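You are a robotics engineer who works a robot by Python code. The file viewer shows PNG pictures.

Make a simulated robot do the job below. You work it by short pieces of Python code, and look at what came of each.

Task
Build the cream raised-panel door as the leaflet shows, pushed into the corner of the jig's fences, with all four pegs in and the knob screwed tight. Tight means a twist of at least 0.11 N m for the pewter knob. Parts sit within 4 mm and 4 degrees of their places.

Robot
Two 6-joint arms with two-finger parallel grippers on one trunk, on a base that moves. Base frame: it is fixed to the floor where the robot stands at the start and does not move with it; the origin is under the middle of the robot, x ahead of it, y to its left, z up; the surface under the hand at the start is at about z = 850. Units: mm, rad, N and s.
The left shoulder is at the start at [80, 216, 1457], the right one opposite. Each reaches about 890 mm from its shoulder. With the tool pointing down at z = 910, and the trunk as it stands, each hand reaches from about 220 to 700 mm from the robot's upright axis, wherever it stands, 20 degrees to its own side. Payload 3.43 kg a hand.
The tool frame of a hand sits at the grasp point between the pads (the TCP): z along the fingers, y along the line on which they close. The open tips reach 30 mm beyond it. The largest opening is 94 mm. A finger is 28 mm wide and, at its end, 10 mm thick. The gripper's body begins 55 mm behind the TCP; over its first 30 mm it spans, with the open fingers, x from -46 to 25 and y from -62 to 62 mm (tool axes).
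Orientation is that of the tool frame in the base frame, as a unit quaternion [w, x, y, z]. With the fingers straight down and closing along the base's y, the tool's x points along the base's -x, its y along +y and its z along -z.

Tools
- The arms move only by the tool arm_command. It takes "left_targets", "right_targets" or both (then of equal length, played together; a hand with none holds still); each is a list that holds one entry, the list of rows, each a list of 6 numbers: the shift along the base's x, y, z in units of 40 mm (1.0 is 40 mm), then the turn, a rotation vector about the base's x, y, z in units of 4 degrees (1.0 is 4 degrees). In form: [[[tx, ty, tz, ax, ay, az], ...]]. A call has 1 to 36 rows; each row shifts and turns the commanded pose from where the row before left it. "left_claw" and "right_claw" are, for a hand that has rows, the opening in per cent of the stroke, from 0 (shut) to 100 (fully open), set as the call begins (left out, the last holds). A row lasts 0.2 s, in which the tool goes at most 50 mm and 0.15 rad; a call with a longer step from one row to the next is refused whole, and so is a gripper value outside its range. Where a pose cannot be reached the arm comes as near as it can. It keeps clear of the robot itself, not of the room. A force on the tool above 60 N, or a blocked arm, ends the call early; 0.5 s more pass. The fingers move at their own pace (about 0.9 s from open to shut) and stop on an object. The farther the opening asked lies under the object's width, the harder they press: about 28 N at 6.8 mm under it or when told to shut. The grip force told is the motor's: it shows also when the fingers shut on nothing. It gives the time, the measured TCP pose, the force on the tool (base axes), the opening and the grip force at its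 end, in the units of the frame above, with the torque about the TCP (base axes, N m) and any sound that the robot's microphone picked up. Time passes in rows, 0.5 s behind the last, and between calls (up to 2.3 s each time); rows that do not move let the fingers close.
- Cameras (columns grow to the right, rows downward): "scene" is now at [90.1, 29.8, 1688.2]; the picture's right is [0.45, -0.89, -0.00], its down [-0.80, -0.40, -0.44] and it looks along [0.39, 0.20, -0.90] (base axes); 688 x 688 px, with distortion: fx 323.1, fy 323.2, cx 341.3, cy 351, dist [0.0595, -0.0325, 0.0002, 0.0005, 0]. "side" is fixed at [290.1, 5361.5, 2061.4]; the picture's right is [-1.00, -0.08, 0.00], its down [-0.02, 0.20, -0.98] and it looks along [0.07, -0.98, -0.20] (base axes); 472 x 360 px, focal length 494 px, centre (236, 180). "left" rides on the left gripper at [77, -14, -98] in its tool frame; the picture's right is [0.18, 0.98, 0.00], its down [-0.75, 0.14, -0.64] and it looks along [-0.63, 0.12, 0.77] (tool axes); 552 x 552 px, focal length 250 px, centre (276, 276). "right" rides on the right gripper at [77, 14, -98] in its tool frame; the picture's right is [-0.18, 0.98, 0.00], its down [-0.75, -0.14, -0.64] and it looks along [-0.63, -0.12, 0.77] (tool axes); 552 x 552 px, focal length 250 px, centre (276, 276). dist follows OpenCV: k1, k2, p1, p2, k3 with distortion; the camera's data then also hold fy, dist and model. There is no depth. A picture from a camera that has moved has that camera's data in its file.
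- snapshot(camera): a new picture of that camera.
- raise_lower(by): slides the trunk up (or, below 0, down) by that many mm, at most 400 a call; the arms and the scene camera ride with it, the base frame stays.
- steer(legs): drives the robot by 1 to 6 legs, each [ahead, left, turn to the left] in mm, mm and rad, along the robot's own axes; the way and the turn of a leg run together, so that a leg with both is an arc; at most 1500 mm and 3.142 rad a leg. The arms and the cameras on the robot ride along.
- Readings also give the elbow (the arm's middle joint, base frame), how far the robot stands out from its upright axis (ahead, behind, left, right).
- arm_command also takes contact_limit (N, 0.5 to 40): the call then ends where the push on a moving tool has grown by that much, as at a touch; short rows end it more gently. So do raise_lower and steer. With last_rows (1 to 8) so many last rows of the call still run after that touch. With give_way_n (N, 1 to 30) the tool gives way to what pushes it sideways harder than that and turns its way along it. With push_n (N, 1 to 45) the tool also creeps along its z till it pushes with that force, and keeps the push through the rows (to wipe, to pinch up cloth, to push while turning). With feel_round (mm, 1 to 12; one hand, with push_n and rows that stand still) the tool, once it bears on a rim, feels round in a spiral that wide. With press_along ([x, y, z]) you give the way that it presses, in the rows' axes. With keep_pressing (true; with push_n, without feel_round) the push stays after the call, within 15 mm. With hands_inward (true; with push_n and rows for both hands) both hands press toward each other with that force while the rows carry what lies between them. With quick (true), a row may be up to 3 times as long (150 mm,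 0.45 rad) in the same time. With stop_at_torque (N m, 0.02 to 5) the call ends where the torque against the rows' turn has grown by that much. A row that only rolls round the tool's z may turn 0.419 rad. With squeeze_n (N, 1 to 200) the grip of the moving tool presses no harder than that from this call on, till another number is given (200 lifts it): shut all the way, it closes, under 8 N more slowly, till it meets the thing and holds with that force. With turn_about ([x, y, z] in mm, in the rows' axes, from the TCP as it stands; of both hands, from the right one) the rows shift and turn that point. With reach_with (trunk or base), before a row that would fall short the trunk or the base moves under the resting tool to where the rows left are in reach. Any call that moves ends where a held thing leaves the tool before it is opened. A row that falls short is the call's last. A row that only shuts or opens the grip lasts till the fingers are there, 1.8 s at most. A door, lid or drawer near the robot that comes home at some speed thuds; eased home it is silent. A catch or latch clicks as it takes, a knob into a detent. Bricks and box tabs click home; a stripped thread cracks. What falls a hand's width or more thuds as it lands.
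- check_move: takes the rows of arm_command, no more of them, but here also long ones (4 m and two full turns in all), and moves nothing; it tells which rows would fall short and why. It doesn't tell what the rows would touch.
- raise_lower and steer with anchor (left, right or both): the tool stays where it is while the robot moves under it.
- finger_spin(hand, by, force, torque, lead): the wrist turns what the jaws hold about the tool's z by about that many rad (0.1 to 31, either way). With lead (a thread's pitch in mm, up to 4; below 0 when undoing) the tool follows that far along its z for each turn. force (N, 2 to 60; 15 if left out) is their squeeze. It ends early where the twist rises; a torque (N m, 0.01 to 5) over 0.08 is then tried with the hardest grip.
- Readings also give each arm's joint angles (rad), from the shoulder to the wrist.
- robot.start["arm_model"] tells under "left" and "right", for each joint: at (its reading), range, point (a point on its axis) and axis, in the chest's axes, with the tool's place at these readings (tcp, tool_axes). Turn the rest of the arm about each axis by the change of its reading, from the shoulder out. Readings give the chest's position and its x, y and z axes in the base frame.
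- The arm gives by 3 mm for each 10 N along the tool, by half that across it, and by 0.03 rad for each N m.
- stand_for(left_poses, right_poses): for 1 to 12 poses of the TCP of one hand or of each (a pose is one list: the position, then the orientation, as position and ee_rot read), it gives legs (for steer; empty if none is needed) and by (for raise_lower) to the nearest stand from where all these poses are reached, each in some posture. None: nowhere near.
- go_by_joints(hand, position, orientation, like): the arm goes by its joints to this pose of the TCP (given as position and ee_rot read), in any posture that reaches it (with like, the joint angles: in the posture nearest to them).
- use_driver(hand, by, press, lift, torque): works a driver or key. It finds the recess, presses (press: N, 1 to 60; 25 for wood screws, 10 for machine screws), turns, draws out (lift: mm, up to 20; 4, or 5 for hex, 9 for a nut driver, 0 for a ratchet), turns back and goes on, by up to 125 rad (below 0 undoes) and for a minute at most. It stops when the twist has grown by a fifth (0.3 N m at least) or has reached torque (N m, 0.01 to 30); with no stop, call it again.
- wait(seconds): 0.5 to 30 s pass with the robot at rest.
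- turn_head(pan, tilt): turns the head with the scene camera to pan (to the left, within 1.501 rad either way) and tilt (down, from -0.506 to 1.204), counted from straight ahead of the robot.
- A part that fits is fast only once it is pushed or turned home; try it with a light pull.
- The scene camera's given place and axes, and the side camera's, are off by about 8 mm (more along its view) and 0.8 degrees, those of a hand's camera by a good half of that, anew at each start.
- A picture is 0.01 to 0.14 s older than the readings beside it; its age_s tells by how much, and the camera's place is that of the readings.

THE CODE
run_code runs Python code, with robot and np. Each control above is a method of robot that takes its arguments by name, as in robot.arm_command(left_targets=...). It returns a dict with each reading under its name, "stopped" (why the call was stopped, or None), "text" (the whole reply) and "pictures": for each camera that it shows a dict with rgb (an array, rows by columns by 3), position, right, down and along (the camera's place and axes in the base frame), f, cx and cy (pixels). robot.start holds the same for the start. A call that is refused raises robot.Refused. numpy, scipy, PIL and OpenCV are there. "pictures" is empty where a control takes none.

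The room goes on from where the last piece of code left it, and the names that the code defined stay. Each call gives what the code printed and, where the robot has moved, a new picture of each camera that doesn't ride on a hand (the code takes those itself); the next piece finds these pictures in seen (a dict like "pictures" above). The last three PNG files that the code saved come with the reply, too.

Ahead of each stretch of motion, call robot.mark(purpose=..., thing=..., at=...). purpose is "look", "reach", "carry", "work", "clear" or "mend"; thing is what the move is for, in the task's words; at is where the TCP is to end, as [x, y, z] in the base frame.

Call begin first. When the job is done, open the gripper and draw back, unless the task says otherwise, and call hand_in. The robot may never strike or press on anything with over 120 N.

Request:
begin()

```text
The code runs in /workdir/runs/start0.
t: 0.0
left_position: [426.7, 396.3, 999.7]
left_ee_rot: [0.0, 0.0, 1.0, 0.0]
left_force: [-0.7, -0.2, 0.7]
left_ft_torque: [0.0, -0.01, -0.02]
left_grip_width: 93.9
left_finger_force: 0.0
left_joint angles: [0.478, 0.141, 0.0, 1.869, 0.0, -2.011, -0.478]
left_elbow: [159.4, 254.7, 1103.3]
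right_position: [623.9, -134.9, 1072.7]
right_ee_rot: [0.0, -0.001, 1.0, 0.0]
right_force: [0.0, 0.0, -1.1]
right_ft_torque: [0.02, -0.01, -0.02]
right_grip_width: 94.2
right_finger_force: 0.1
right_joint angles: [-0.145, 0.63, 0.0, 1.347, 0.0, -1.977, 0.145]
right_elbow: [321.1, -178.2, 1184.8]
trunk travel left (down, up): [-788.0, 52.0]
robot x, y, heading: [-3.8, 3.5, 0.001]
stands out: [670.0, 332.0, 458.0, 304.0]
chest position: [0.2, 0.2, 1457.3]
chest axes: [[1.0, 0.0, -0.0002], [0.0, 1.0, -0.0001], [0.0002, 0.0001, 1.0]]
head pan, tilt: [0.463, 1.115]
at 0 s; pictures: scene, side
```

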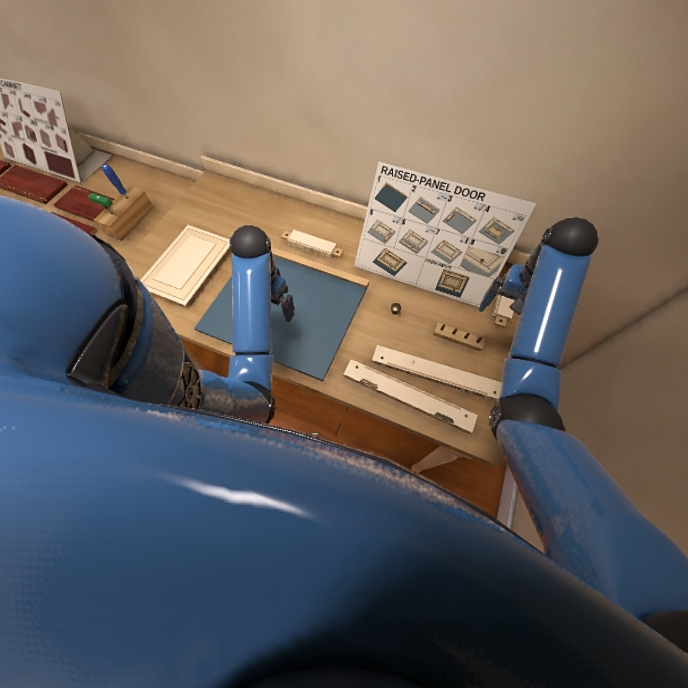

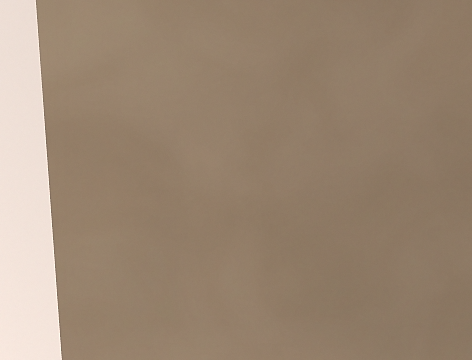

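```python
from PIL import Image
import cv2, json
print(robot.start.keys())
print({k:v for k,v in robot.start['pictures']['scene'].items() if k!='rgb'})
print(robot.start['arm_model'])
def save(p,name,box=None,s=1):
    im=Image.fromarray(p['rgb'] if isinstance(p,dict) else p)
    if box: im=im.crop(box)
    if s!=1: im=im.resize((int(im.width*s),int(im.height*s)),Image.LANCZOS)
    im.save(name)
S0=robot.start['pictures']['scene']
save(S0,'a.png',(345,150,545,320),5)
r=robot.snapshot(camera='left'); print(r.keys(), r['text']); L0=r['pictures']['left']
r=robot.snapshot(camera='right'); R0=r['pictures']['right']
save(L0,'l.png',s=2);save(R0,'r.png',s=2)
for p in (L0,R0): print({k:v for k,v in p.items() if k!='rgb'})
```

```text
dict_keys(['stopped', 'text', 't', 'left_position', 'left_ee_rot', 'left_force', 'left_ft_torque', 'left_grip_width', 'left_finger_force', 'left_joint angles', 'left_elbow', 'right_position', 'right_ee_rot', 'right_force', 'right_ft_torque', 'right_grip_width', 'right_finger_force', 'right_joint angles', 'right_elbow', 'trunk travel left (down, up)', 'robot x, y, heading', 'stands out', 'chest position', 'chest axes', 'head pan, tilt', 'pictures', 'arm_model'])
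{'position': array([  90.1,   29.8, 1688.2]), 'right': array([ 4.462e-01, -8.949e-01, -1.000e-04]), 'down': array([-0.804 , -0.4009, -0.4391]), 'along': array([ 0.393 ,  0.196 , -0.8984]), 'f': 323.1, 'cx': 341.3, 'cy': 351.0, 'fy': 323.2, 'dist': array([ 0.0595, -0.0325,  0.0002,  0.0005,  0.    ]), 'model': 'radial', 'age_s': 0.049}
{'left': {'at': [0.47909, 0.1412, 0.0, 1.8696, 0.0, -2.0101, -0.47909], 'range': [[-1.8675, 1.8675], [-1.15192, 2.16421], [0.0, 0.0], [0.03491, 2.56563], [-2.86234, 2.86234], [-2.00713, 2.00713], [-3.00197, 3.00197]], 'point': [[79.6, 215.5, 102.1], [79.6, 215.6, 0.2], [93.2, 222.6, -107.4], [157.5, 256.0, -353.4], [253.1, 305.6, -343.5], [426.4, 395.7, -251.5], [426.5, 395.7, -321.5]], 'axis': [[-0.0002, -0.0001, 1.0], [0.4609, -0.8874, 0.0001], [0.0, 0.0, 0.0], [0.4609, -0.8874, 0.0001], [-0.8028, -0.417, -0.4261], [0.4609, -0.8874, 0.0], [-0.0008, -0.0004, 1.0]], 'slides': [False, False, False, False, False, False, False], 'tcp': [426.6, 395.7, -456.5], 'tool_axes': [[-1.0, 0.0, -0.0008], [0.0, 1.0, 0.0004], [0.0008, 0.0004, -1.0]]}, 'right': {'at': [-0.14573, 0.62954, 0.0, 1.34774, -0.00035, -1.97728, 0.14469], 'range': [[-1.8675, 1.8675], [-1.15192, 2.16421], [0.0, 0.0], [0.03491, 2.56563], [-2.86234, 2.86234], [-2.00713, 2.00713], [-3.00197, 3.00197]], 'point': [[79.6, -215.7, 102.1], [79.6, -215.7, 0.2], [143.0, -206.4, -87.7], [320.4, -180.4, -270.9], [427.3, -164.7, -264.7], [623.5, -135.9, -179.3], [623.5, -135.9, -249.3]], 'axis': [[0.0002, 0.0001, -1.0], [0.1452, -0.9894, 0.0], [0.0, 0.0, 0.0], [0.1452, -0.9894, 0.0], [0.9087, 0.1333, 0.3956], [0.1451, -0.9894, 0.0003], [0.0004, -0.0002, -1.0]], 'slides': [False, False, False, False, False, False, False], 'tcp': [623.6, -135.9, -384.3], 'tool_axes': [[-1.0, -0.0008, -0.0004], [-0.0008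, 1.0, -0.0002], [0.0004, -0.0002, -1.0]]}}
dict_keys(['stopped', 'text', 'taken', 'pictures']) taken
{'position': array([ 350.2,  380.1, 1097.7]), 'right': array([-1.839e-01,  9.829e-01,  8.000e-04]), 'down': array([0.7534, 0.1404, 0.6424]), 'along': array([ 0.6314,  0.1187, -0.7664]), 'f': 250.1, 'cx': 276.0, 'cy': 276.0, 'age_s': 0.048}
{'position': array([ 546.1, -121.5, 1168.3]), 'right': array([ 1.834e-01,  9.831e-01, -9.000e-04]), 'down': array([ 0.7531, -0.1398,  0.6429]), 'along': array([ 0.6318, -0.1186, -0.766 ]), 'f': 250.1, 'cx': 276.0, 'cy': 276.0, 'age_s': 0.024}
at 0 s; pictures: a.png, l.png, r.png
```

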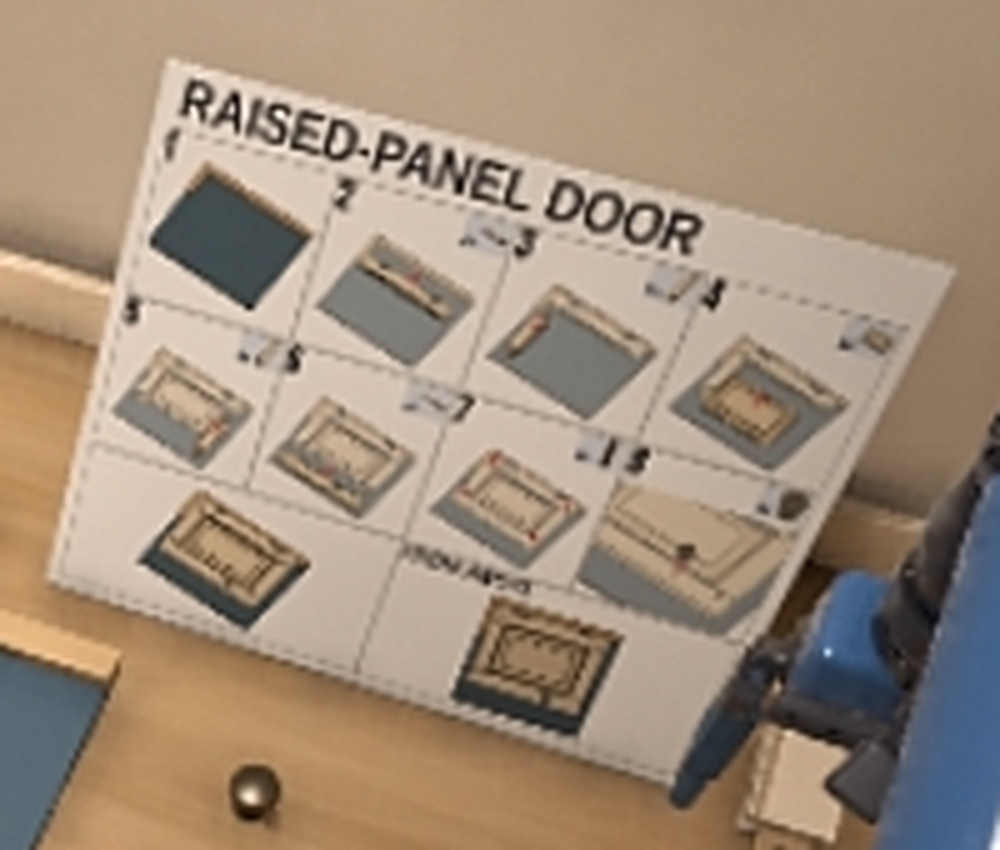

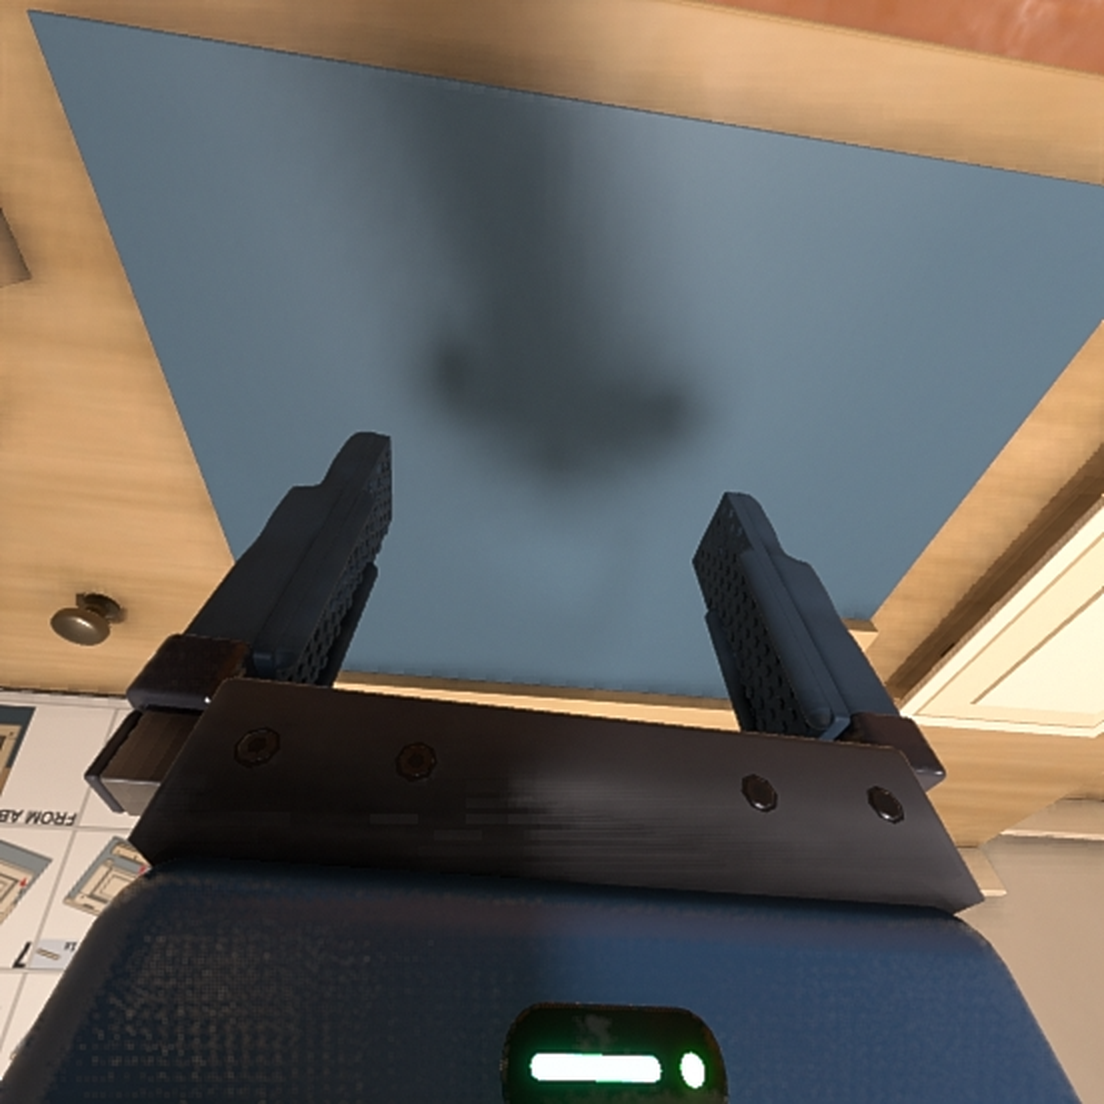

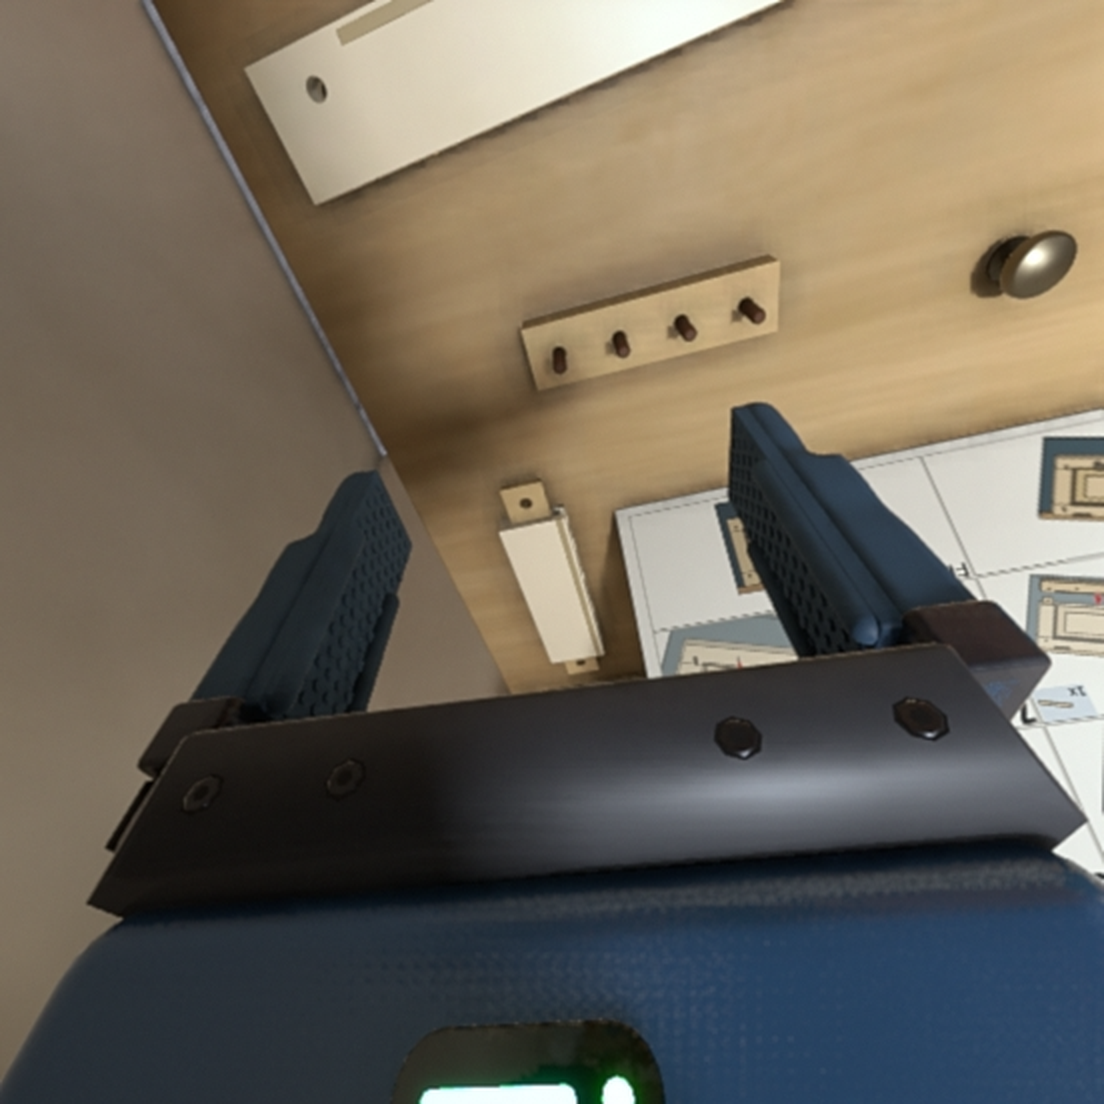

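```python
from scipy.spatial.transform import Rotation as Rot
def camR(p): return np.array([p['right'],p['down'],p['along']],float)
def proj(p,P):
    P=np.asarray(P,float); c=(P-p['position'])@camR(p).T
    x=c[...,0]/c[...,2]; y=c[...,1]/c[...,2]
    if 'dist' in p:
        k1,k2,p1,p2,k3=p['dist']; r2=x*x+y*y; d=1+k1*r2+k2*r2**2+k3*r2**3
        x,y=x*d+2*p1*x*y+p2*(r2+2*x*x), y*d+p1*(r2+2*y*y)+2*p2*x*y
    u=p['f']*x+p['cx']; v=p.get('fy',p['f'])*y+p['cy']
    u=np.where(c[...,2]>0,u,-1e4)
    return np.stack([u,v],-1)
def ray(p,uv):
    uv=np.asarray(uv,float).reshape(-1,2)
    if 'dist' in p:
        K=np.array([[p['f'],0,p['cx']],[0,p['fy'],p['cy']],[0,0,1]])
        xy=cv2.undistortPointsIter(uv.reshape(-1,1,2),K,np.array(p['dist']),None,None,(3,50,1e-9)).reshape(-1,2)
    else: xy=(uv-[p['cx'],p['cy']])/p['f']
    d=np.c_[xy,np.ones(len(xy))]@camR(p)
    return d/np.linalg.norm(d,axis=1)[:,None]
def unp(p,uv,z):
    d=ray(p,uv); t=(z-p['position'][2])/d[:,2]
    o=p['position']+d*t[:,None]
    return o[0] if len(o)==1 else o
def tri(*obs):
    A=np.zeros((3,3));b=np.zeros(3)
    for p,uv in obs:
        d=ray(p,uv)[0];M=np.eye(3)-np.outer(d,d);A+=M;b+=M@p['position']
    X=np.linalg.solve(A,b)
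    return X,[np.round(proj(p,X)-np.array(uv),1) for p,uv in obs]
def ortho(p,z,xr,yr,s=1.0,grid=50,name=None):
    # picture: up=+x, left=+y
    xs=np.arange(xr[1],xr[0],-1/s); ys=np.arange(yr[1],yr[0],-1/s)
    Y,X=np.meshgrid(ys,xs); P=np.stack([X,Y,np.full_like(X,z)],-1)
    uv=proj(p,P).astype(np.float32)
    im=cv2.remap(p['rgb'],uv[...,0],uv[...,1],cv2.INTER_CUBIC)
    im=np.ascontiguousarray(im)
    if grid:
        ov=im.copy()
        for x in np.arange(np.ceil(xr[0]/grid)*grid,xr[1],grid):
            v=int(round((xr[1]-x)*s)); cv2.line(ov,(0,v),(im.shape[1],v),(0,255,0),1); cv2.putText(im,str(int(x)),(2,v-2),0,0.4,(255,0,0),1);cv2.putText(ov,str(int(x)),(2,v-2),0,0.4,(255,0,0),1)
        for y in np.arange(np.ceil(yr[0]/grid)*grid,yr[1],grid):
            u=int(round((yr[1]-y)*s)); cv2.line(ov,(u,0),(u,im.shape[0]),(0,255,0),1); cv2.putText(im,str(int(y)),(u+2,12),0,0.4,(255,0,0),1);cv2.putText(ov,str(int(y)),(u+2,12),0,0.4,(255,0,0),1)
        im=cv2.addWeighted(im,0.75,ov,0.25,0)
    if name: Image.fromarray(im).save(name)
    return im
def avgsnap(cam,n=8):
    ps=[robot.snapshot(camera=cam)['pictures'][cam] for i in range(n)]
    p=dict(ps[-1]); p['rgb']=np.mean([q['rgb'].astype(float) for q in ps],0).round().astype(np.uint8)
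    return p
S0=avgsnap('scene')
ortho(S0,850,(200,900),(-350,950),1.2,name='a.png')
save(S0,'b.png',(120,190,400,400),4.5)
save(S0,'c.png',(330,270,540,450),6)
```

```text
at 0 s; pictures: a.png, b.png, c.png
```

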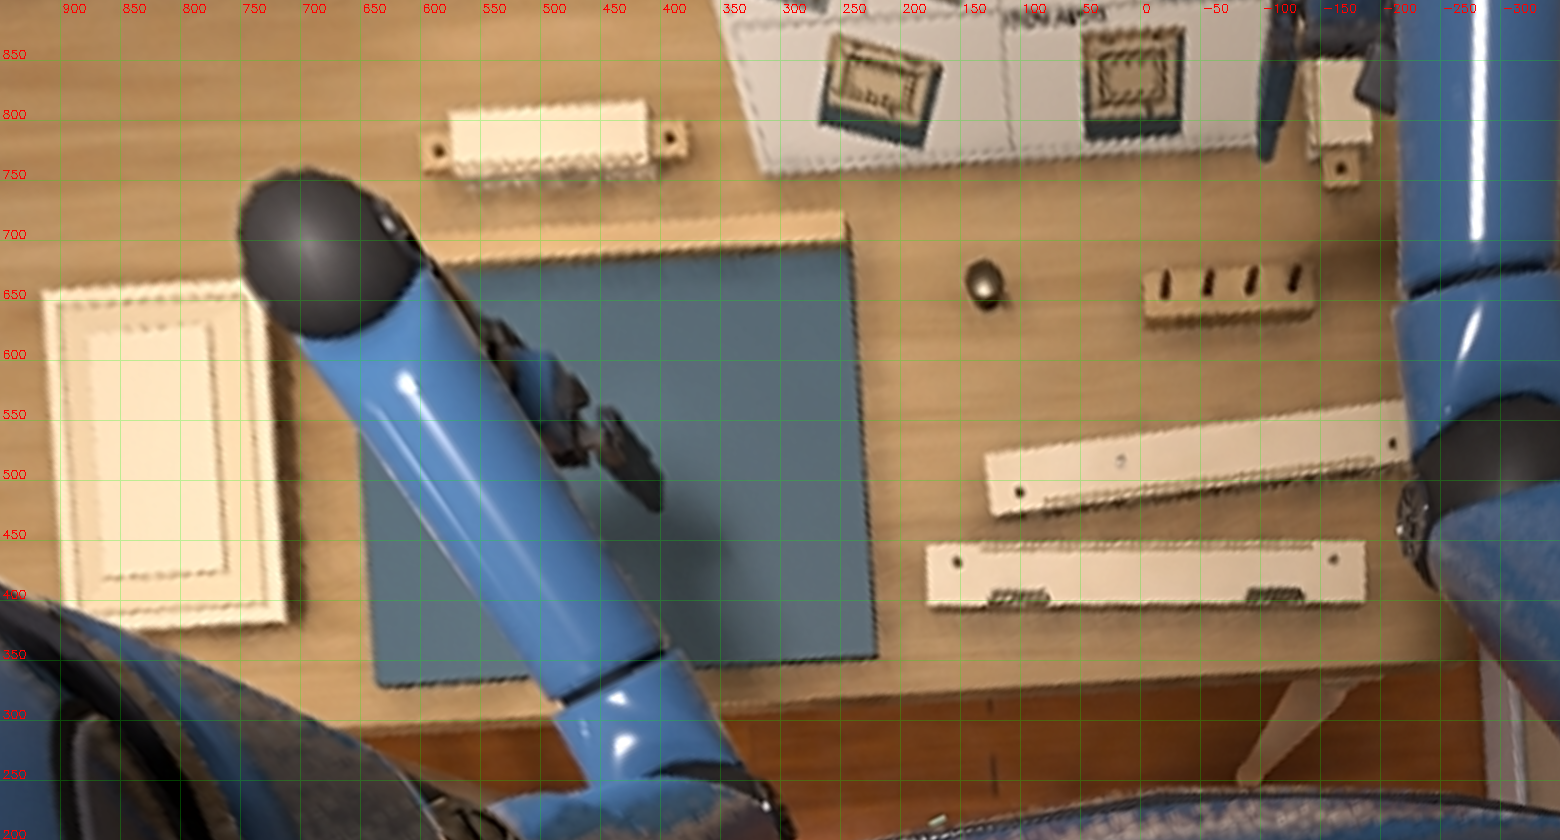

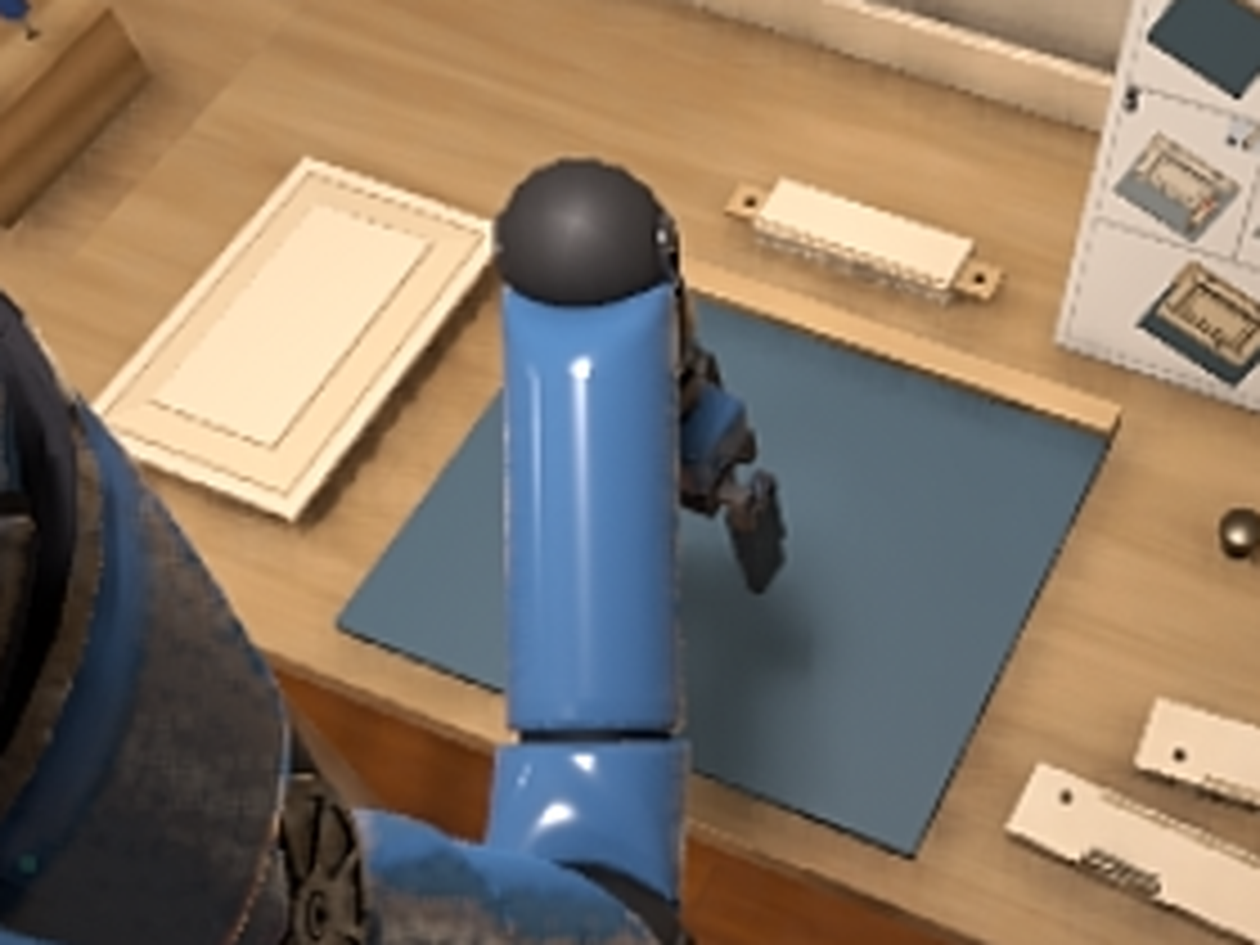

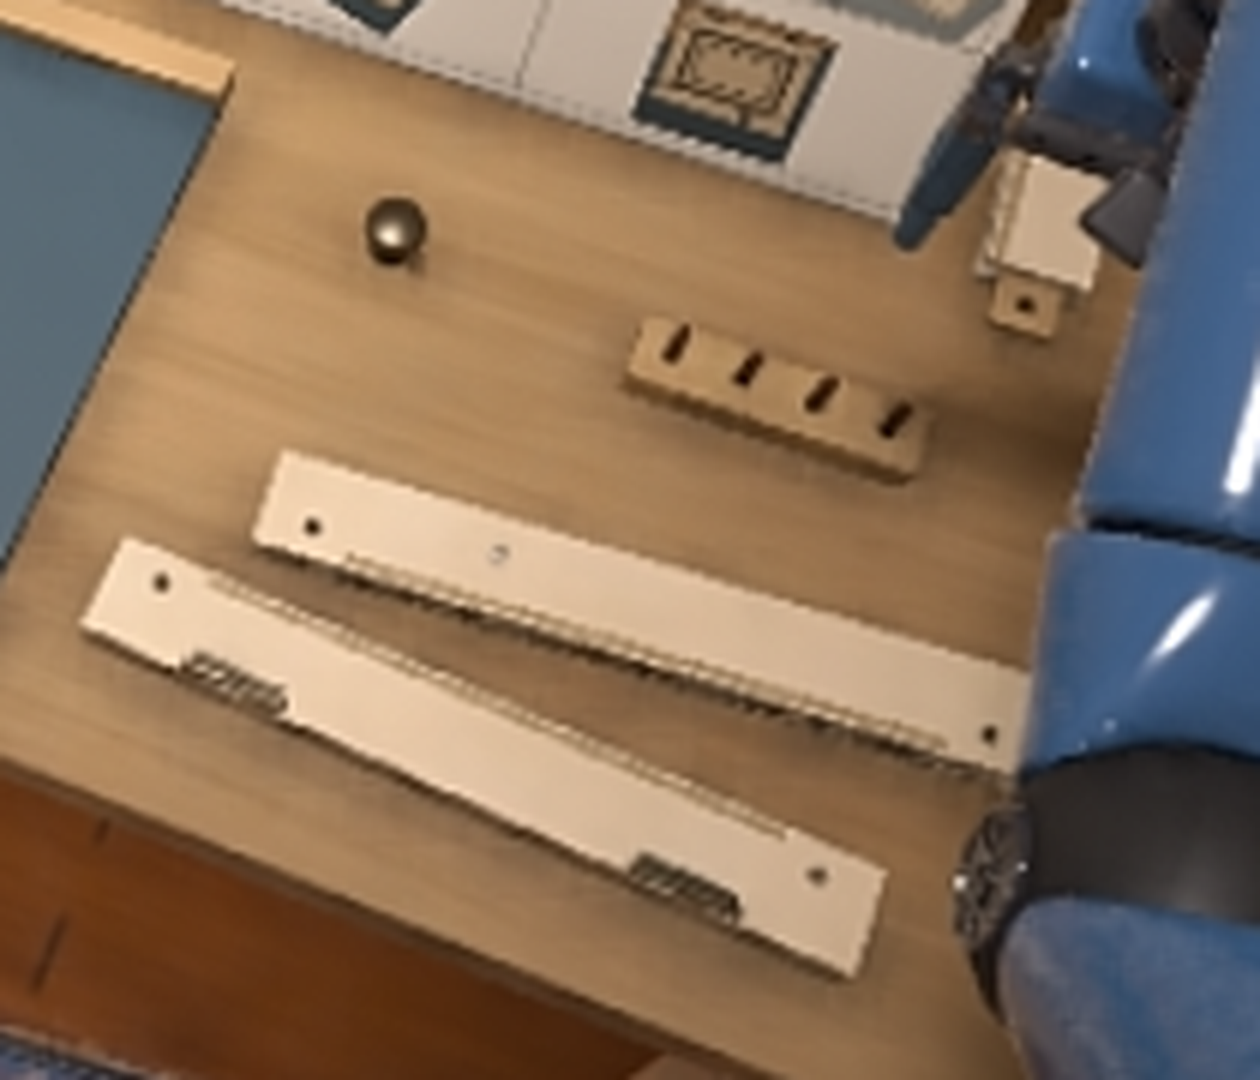

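```python
S0=avgsnap('scene',16)
R0=avgsnap('right',6); L0=avgsnap('left',6)
# leaflet corners in the scene picture
c=np.array([[345+168/5,150+60/5],[345+955/5,150+270/5],[345+48/5,150+582/5]])
BL=unp(S0,c[2],850); print(BL)
BR=unp(R0,(616/2,511/2),850); print(BR)
e1=(BR-BL);W=np.linalg.norm(e1);e1/=W
n=np.array([-e1[1],e1[0],0]); 
# top-left: ray meets plane through BL normal e1
d=ray(S0,c[0])[0]; t=((BL-S0['position'])@e1)/(d@e1); TL=S0['position']+t*d; print(TL,W)
d=ray(S0,c[1])[0]; t=((BR-S0['position'])@e1)/(d@e1); TR=S0['position']+t*d; print(TR)
def planeview(p,O,eu,ev,w,h,s,name=None):
    U,V=np.meshgrid(np.arange(0,w,1/s),np.arange(0,h,1/s))
    P=O+U[...,None]*eu+V[...,None]*ev
    uv=proj(p,P).astype(np.float32)
    im=cv2.remap(p['rgb'],uv[...,0],uv[...,1],cv2.INTER_LANCZOS4)
    if name: Image.fromarray(im).save(name)
    return im
e2=BL-TL;H=np.linalg.norm(e2);e2/=H
LF=(TL,e1,e2,W,H)
planeview(S0,TL-10*e1-10*e2,e1,e2,W+20,H+20,3,'a.png')
planeview(R0,TL-10*e1-10*e2,e1,e2,W+20,H+20,3,'b.png')
planeview(L0,TL-10*e1-10*e2,e1,e2,W+20,H+20,3,'c.png');
```

```text
[754.02399515 311.94623025 850.        ]
[ 776.82773093 -114.25185986  850.        ]
[ 897.80813265  319.63940287 1112.60165599] 426.8077112408224
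[ 975.97086105 -103.59670342 1073.32950654]
at 0 s; pictures: a.png, b.png, c.png
```

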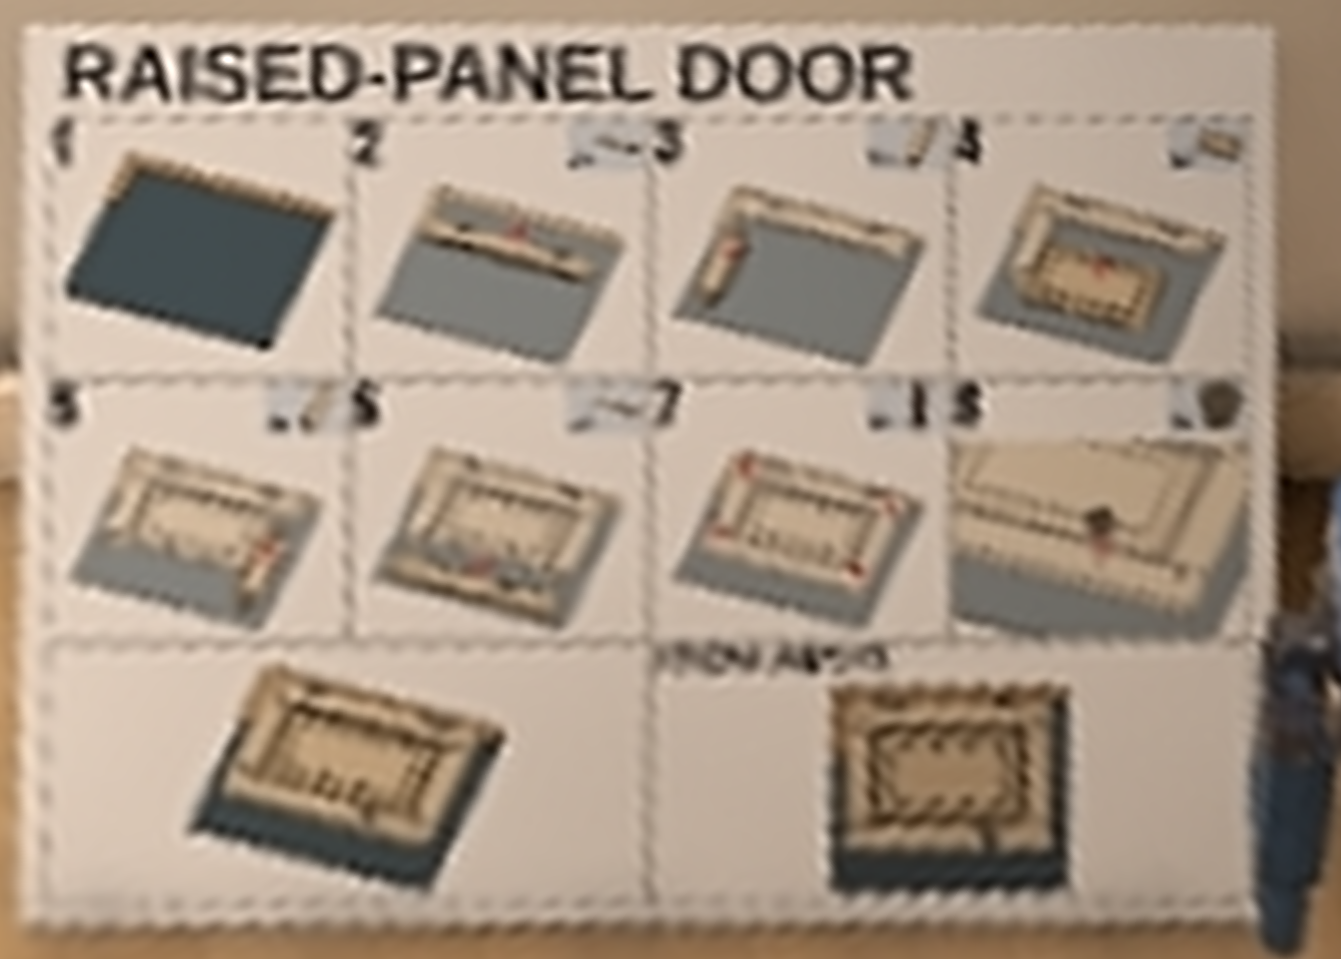

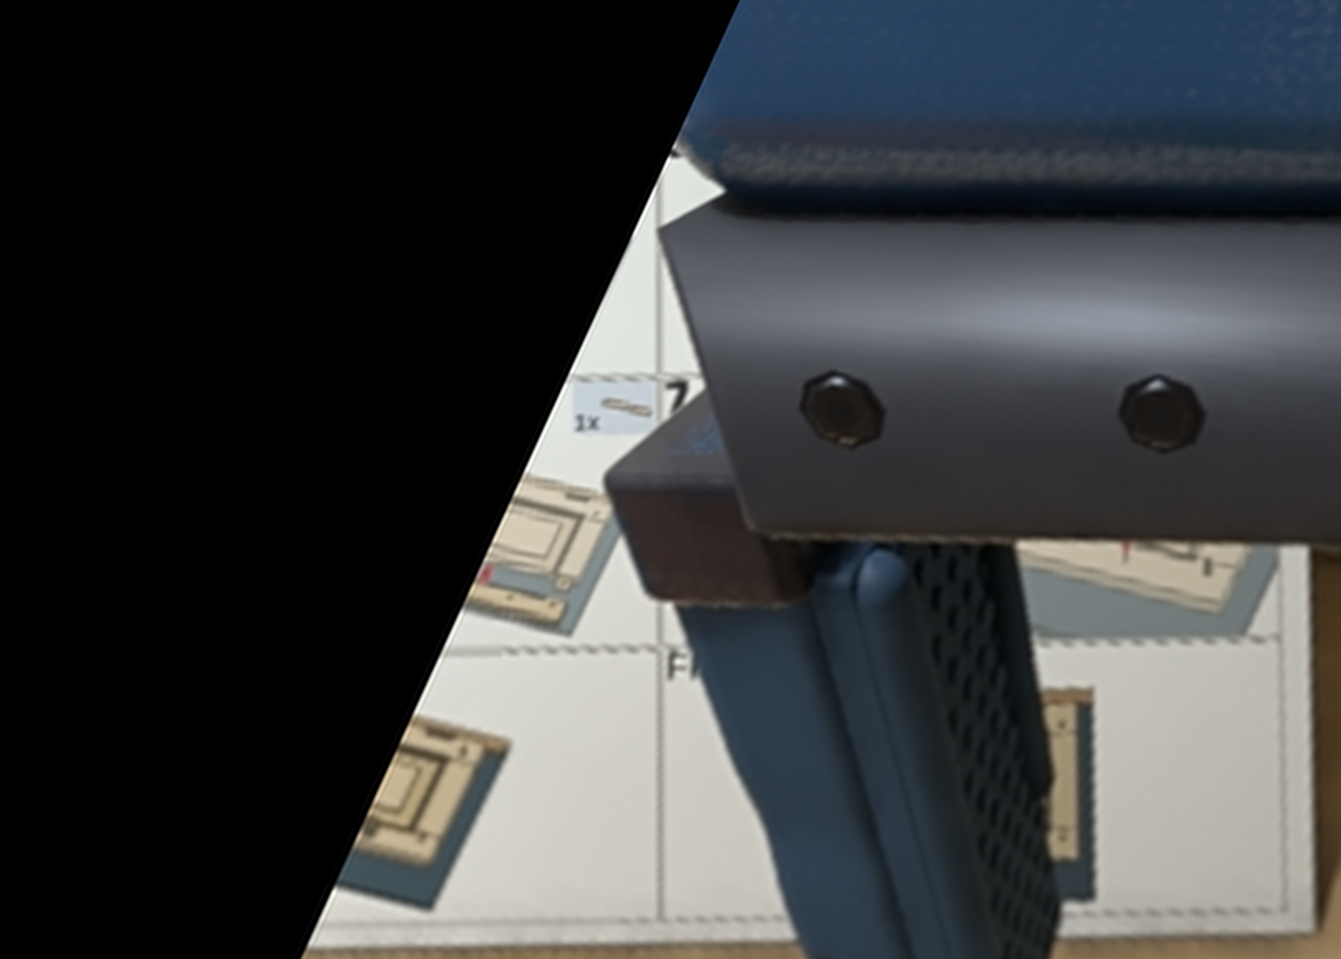

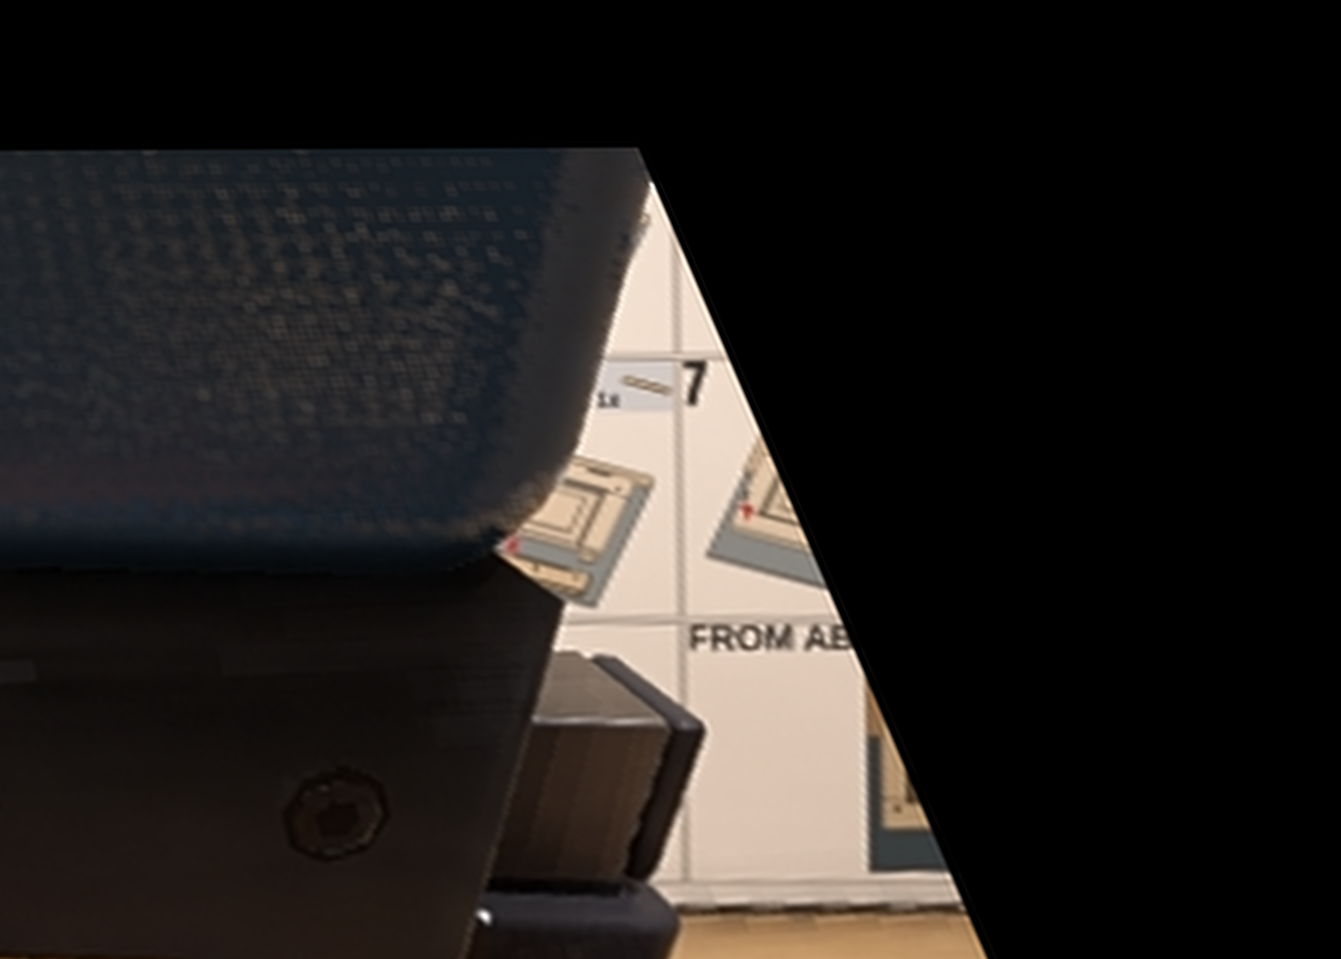

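```python
save(L0,'a.png',(400,180,552,420),6)
save(R0,'b.png',(220,220,330,350),9)
save(R0,'c.png',(100,0,552,220),3.3)
```

```text
at 0 s; pictures: a.png, b.png, c.png
```

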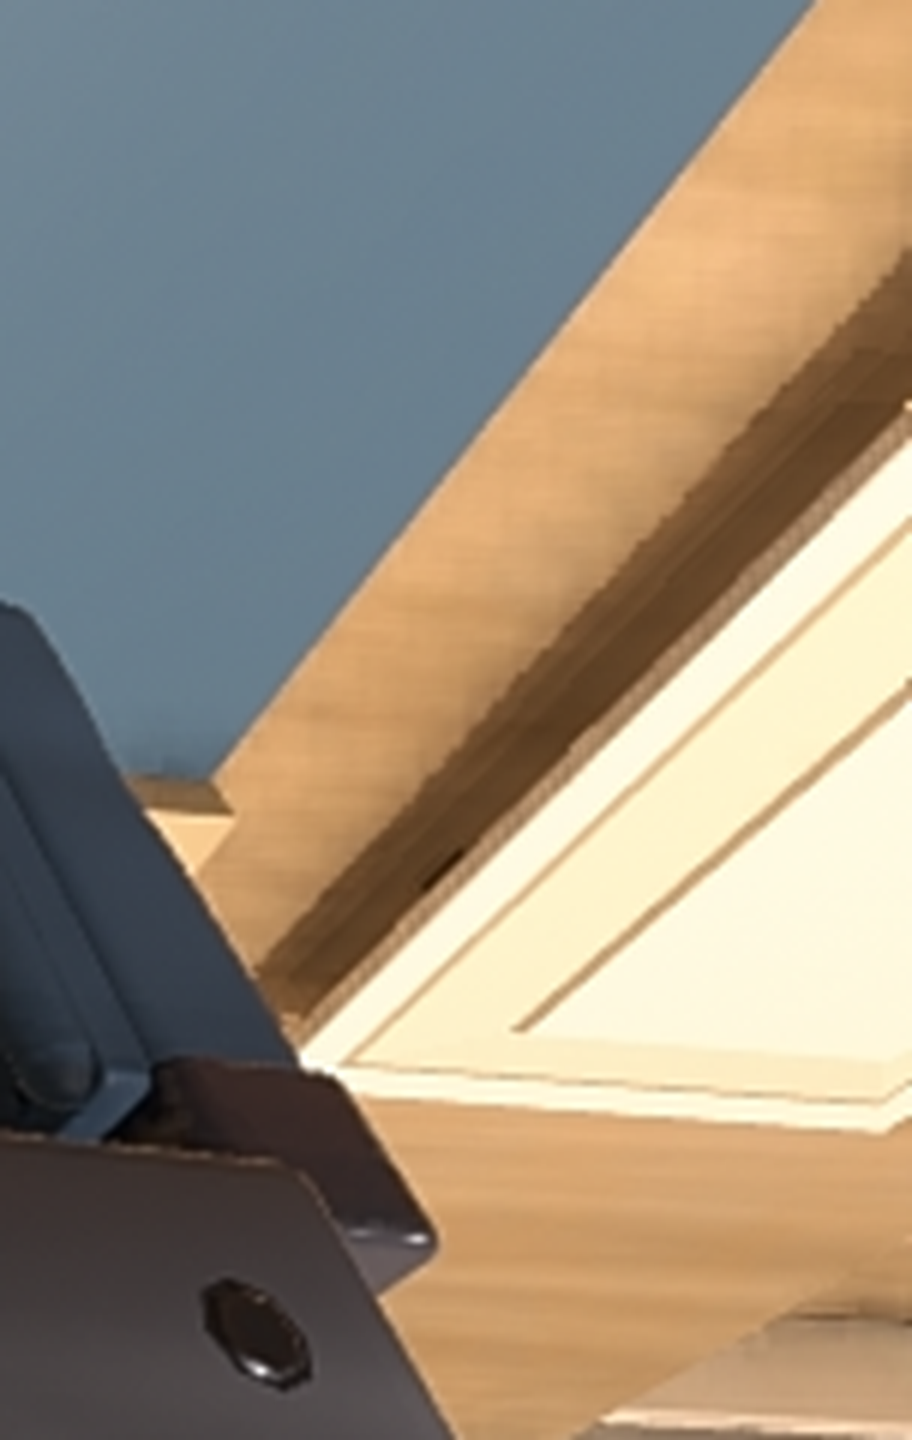

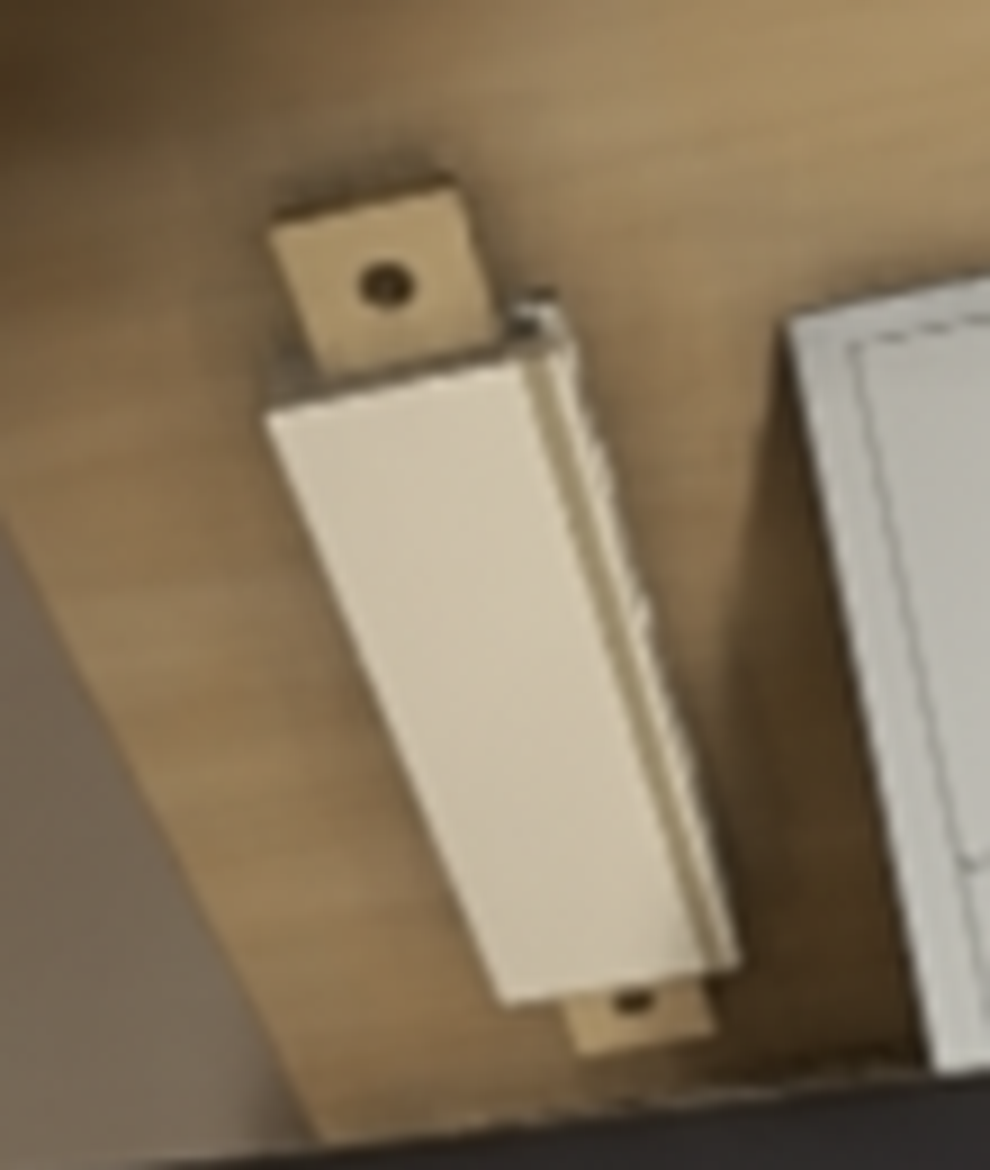

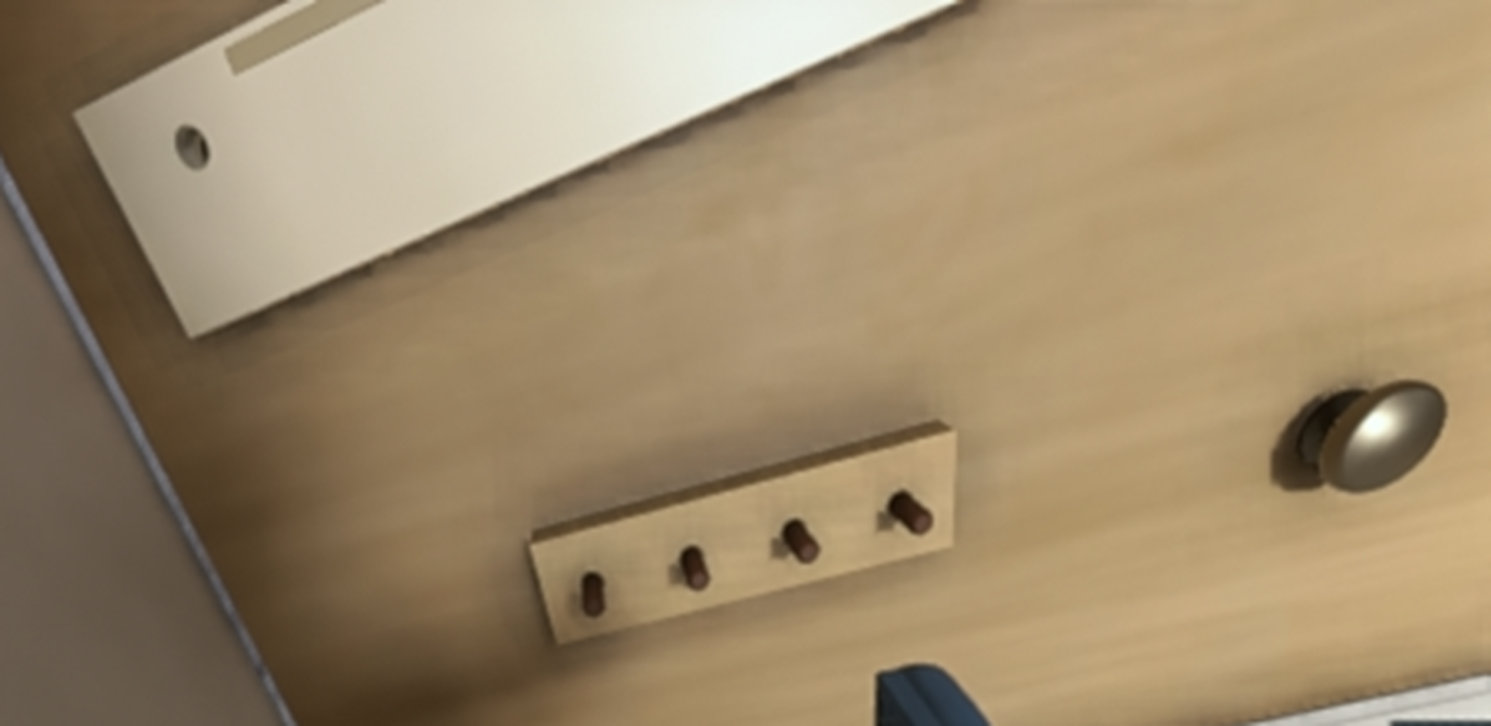

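```python
np.set_printoptions(precision=1,suppress=True,linewidth=160)
def c2(x,y,x0,y0,s): return (x0+x/s,y0+y/s)
sb=lambda x,y:c2(x,y,120,190,4.5); sc=lambda x,y:c2(x,y,330,270,6); la=lambda x,y:c2(x,y,400,180,6); rc=lambda x,y:c2(x,y,100,0,3.3); rb=lambda x,y:c2(x,y,220,220,9)
print('panel far-left',tri((S0,sb(305,157)),(L0,la(885,1133))))
print('field far-right',tri((S0,sb(435,243)),(L0,la(520,1032))))
print('field far-left',tri((S0,sb(320,203)),(L0,la(895,1062))))
print('mat near right',tri((S0,sb(915,855)),(L0,(28/2,10/2))))
print('knob top',tri((S0,sc(396,230)),(L0,(80/2,625/2))),tri((S0,sc(396,230)),(R0,rc(1383,436))),tri((L0,(80/2,625/2)),(R0,rc(1383,436))))
print('stile hole',tri((S0,sc(990,735)),(R0,rc(192,147))))
print('rail hole',tri((S0,sc(1024,304)),(R0,rb(387,285))))
print('peg top',tri((S0,sc(685,330)),(R0,rc(922,522))),tri((S0,sc(906,408)),(R0,rc(594,608))))
print('rack corner',tri((S0,sc(630,362)),(R0,rc(956,431))),tri((S0,sc(912,468)),(R0,rc(530,543))))
for z in (860,880,900):
    print(z,[unp(S0,sb(*q),z) for q in [(435,243),(275,447),(150,402),(320,203)]])
print('wall',unp(S0,(518,480),60),unp(S0,(510,525),60),unp(R0,(70,0),60),unp(R0,(190,225),60))
print('table right edge',unp(R0,(193,230),850),unp(R0,(255,346),850))
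S0full=save(S0,'a.png',(300,350,620,600),4)
```

```text
panel far-left (array([631.1, 870.9, 888.8]), [array([ 0.3, -0.2]), array([ 0.6, -0.3])])
field far-right (array([601.1, 732.2, 894.7]), [array([ 0.1, -0. ]), array([ 0.1, -0.1])])
field far-left (array([592.8, 824.9, 897.3]), [array([-0.,  0.]), array([-0.2,  0.1])])
mat near right (array([350.4, 213.2, 867.2]), [array([ 0.3, -0.3]), array([ 0.2, -2. ])])
knob top (array([644.7, 124.6, 879.1]), [array([ 0. , -0.6]), array([-0.4, -1.2])]) (array([648.5, 124.2, 866.5]), [array([-0. ,  0.8]), array([1.2, 2.1])]) (array([647.6, 119.5, 874.1]), [array([-1. , -3.1]), array([2.1, 3.5])])
stile hole (array([ 514.1, -209.3,  883. ]), [array([2.9, 0.6]), array([ 7.7, -2.5])])
rail hole (array([ 772.4, -178.9,  830.4]), [array([1.9, 1.4]), array([4.1, 0.6])])
peg top (array([643.5, -24.1, 883.7]), [array([0.4, 1.5]), array([2.9, 2.9])]) (array([ 650.2, -131.2,  883.7]), [array([1.5, 1.4]), array([4.6, 1.1])])
rack corner (array([623.6,  -8.8, 868.8]), [array([0.7, 2.1]), array([4.5, 3.9])]) (array([ 627.1, -146.6,  875.4]), [array([2.5, 1.5]), array([6.8, 0.3])])
860 [array([623.3, 763. , 860. ]), array([421.2, 750.2, 860. ]), array([413.1, 850.7, 860. ]), array([616.7, 862.4, 860. ])]
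880 [array([610.4, 745.3, 880. ]), array([413.2, 732.8, 880. ]), array([405.3, 830.8, 880. ]), array([604. , 842.3, 880. ])]
900 [array([597.5, 727.6, 900. ]), array([405.2, 715.4, 900. ]), array([397.5, 811. , 900. ]), array([591.3, 822.2, 900. ])]
wall [ 573.4 -639.8   60. ] [ 375.  -649.6   60. ] [ 282.8 -703.2   60. ] [1059.2 -650.6   60. ]
table right edge [ 701.8 -272.4  850. ] [ 995.4 -252.   850. ]
at 0 s; pictures: a.png
```

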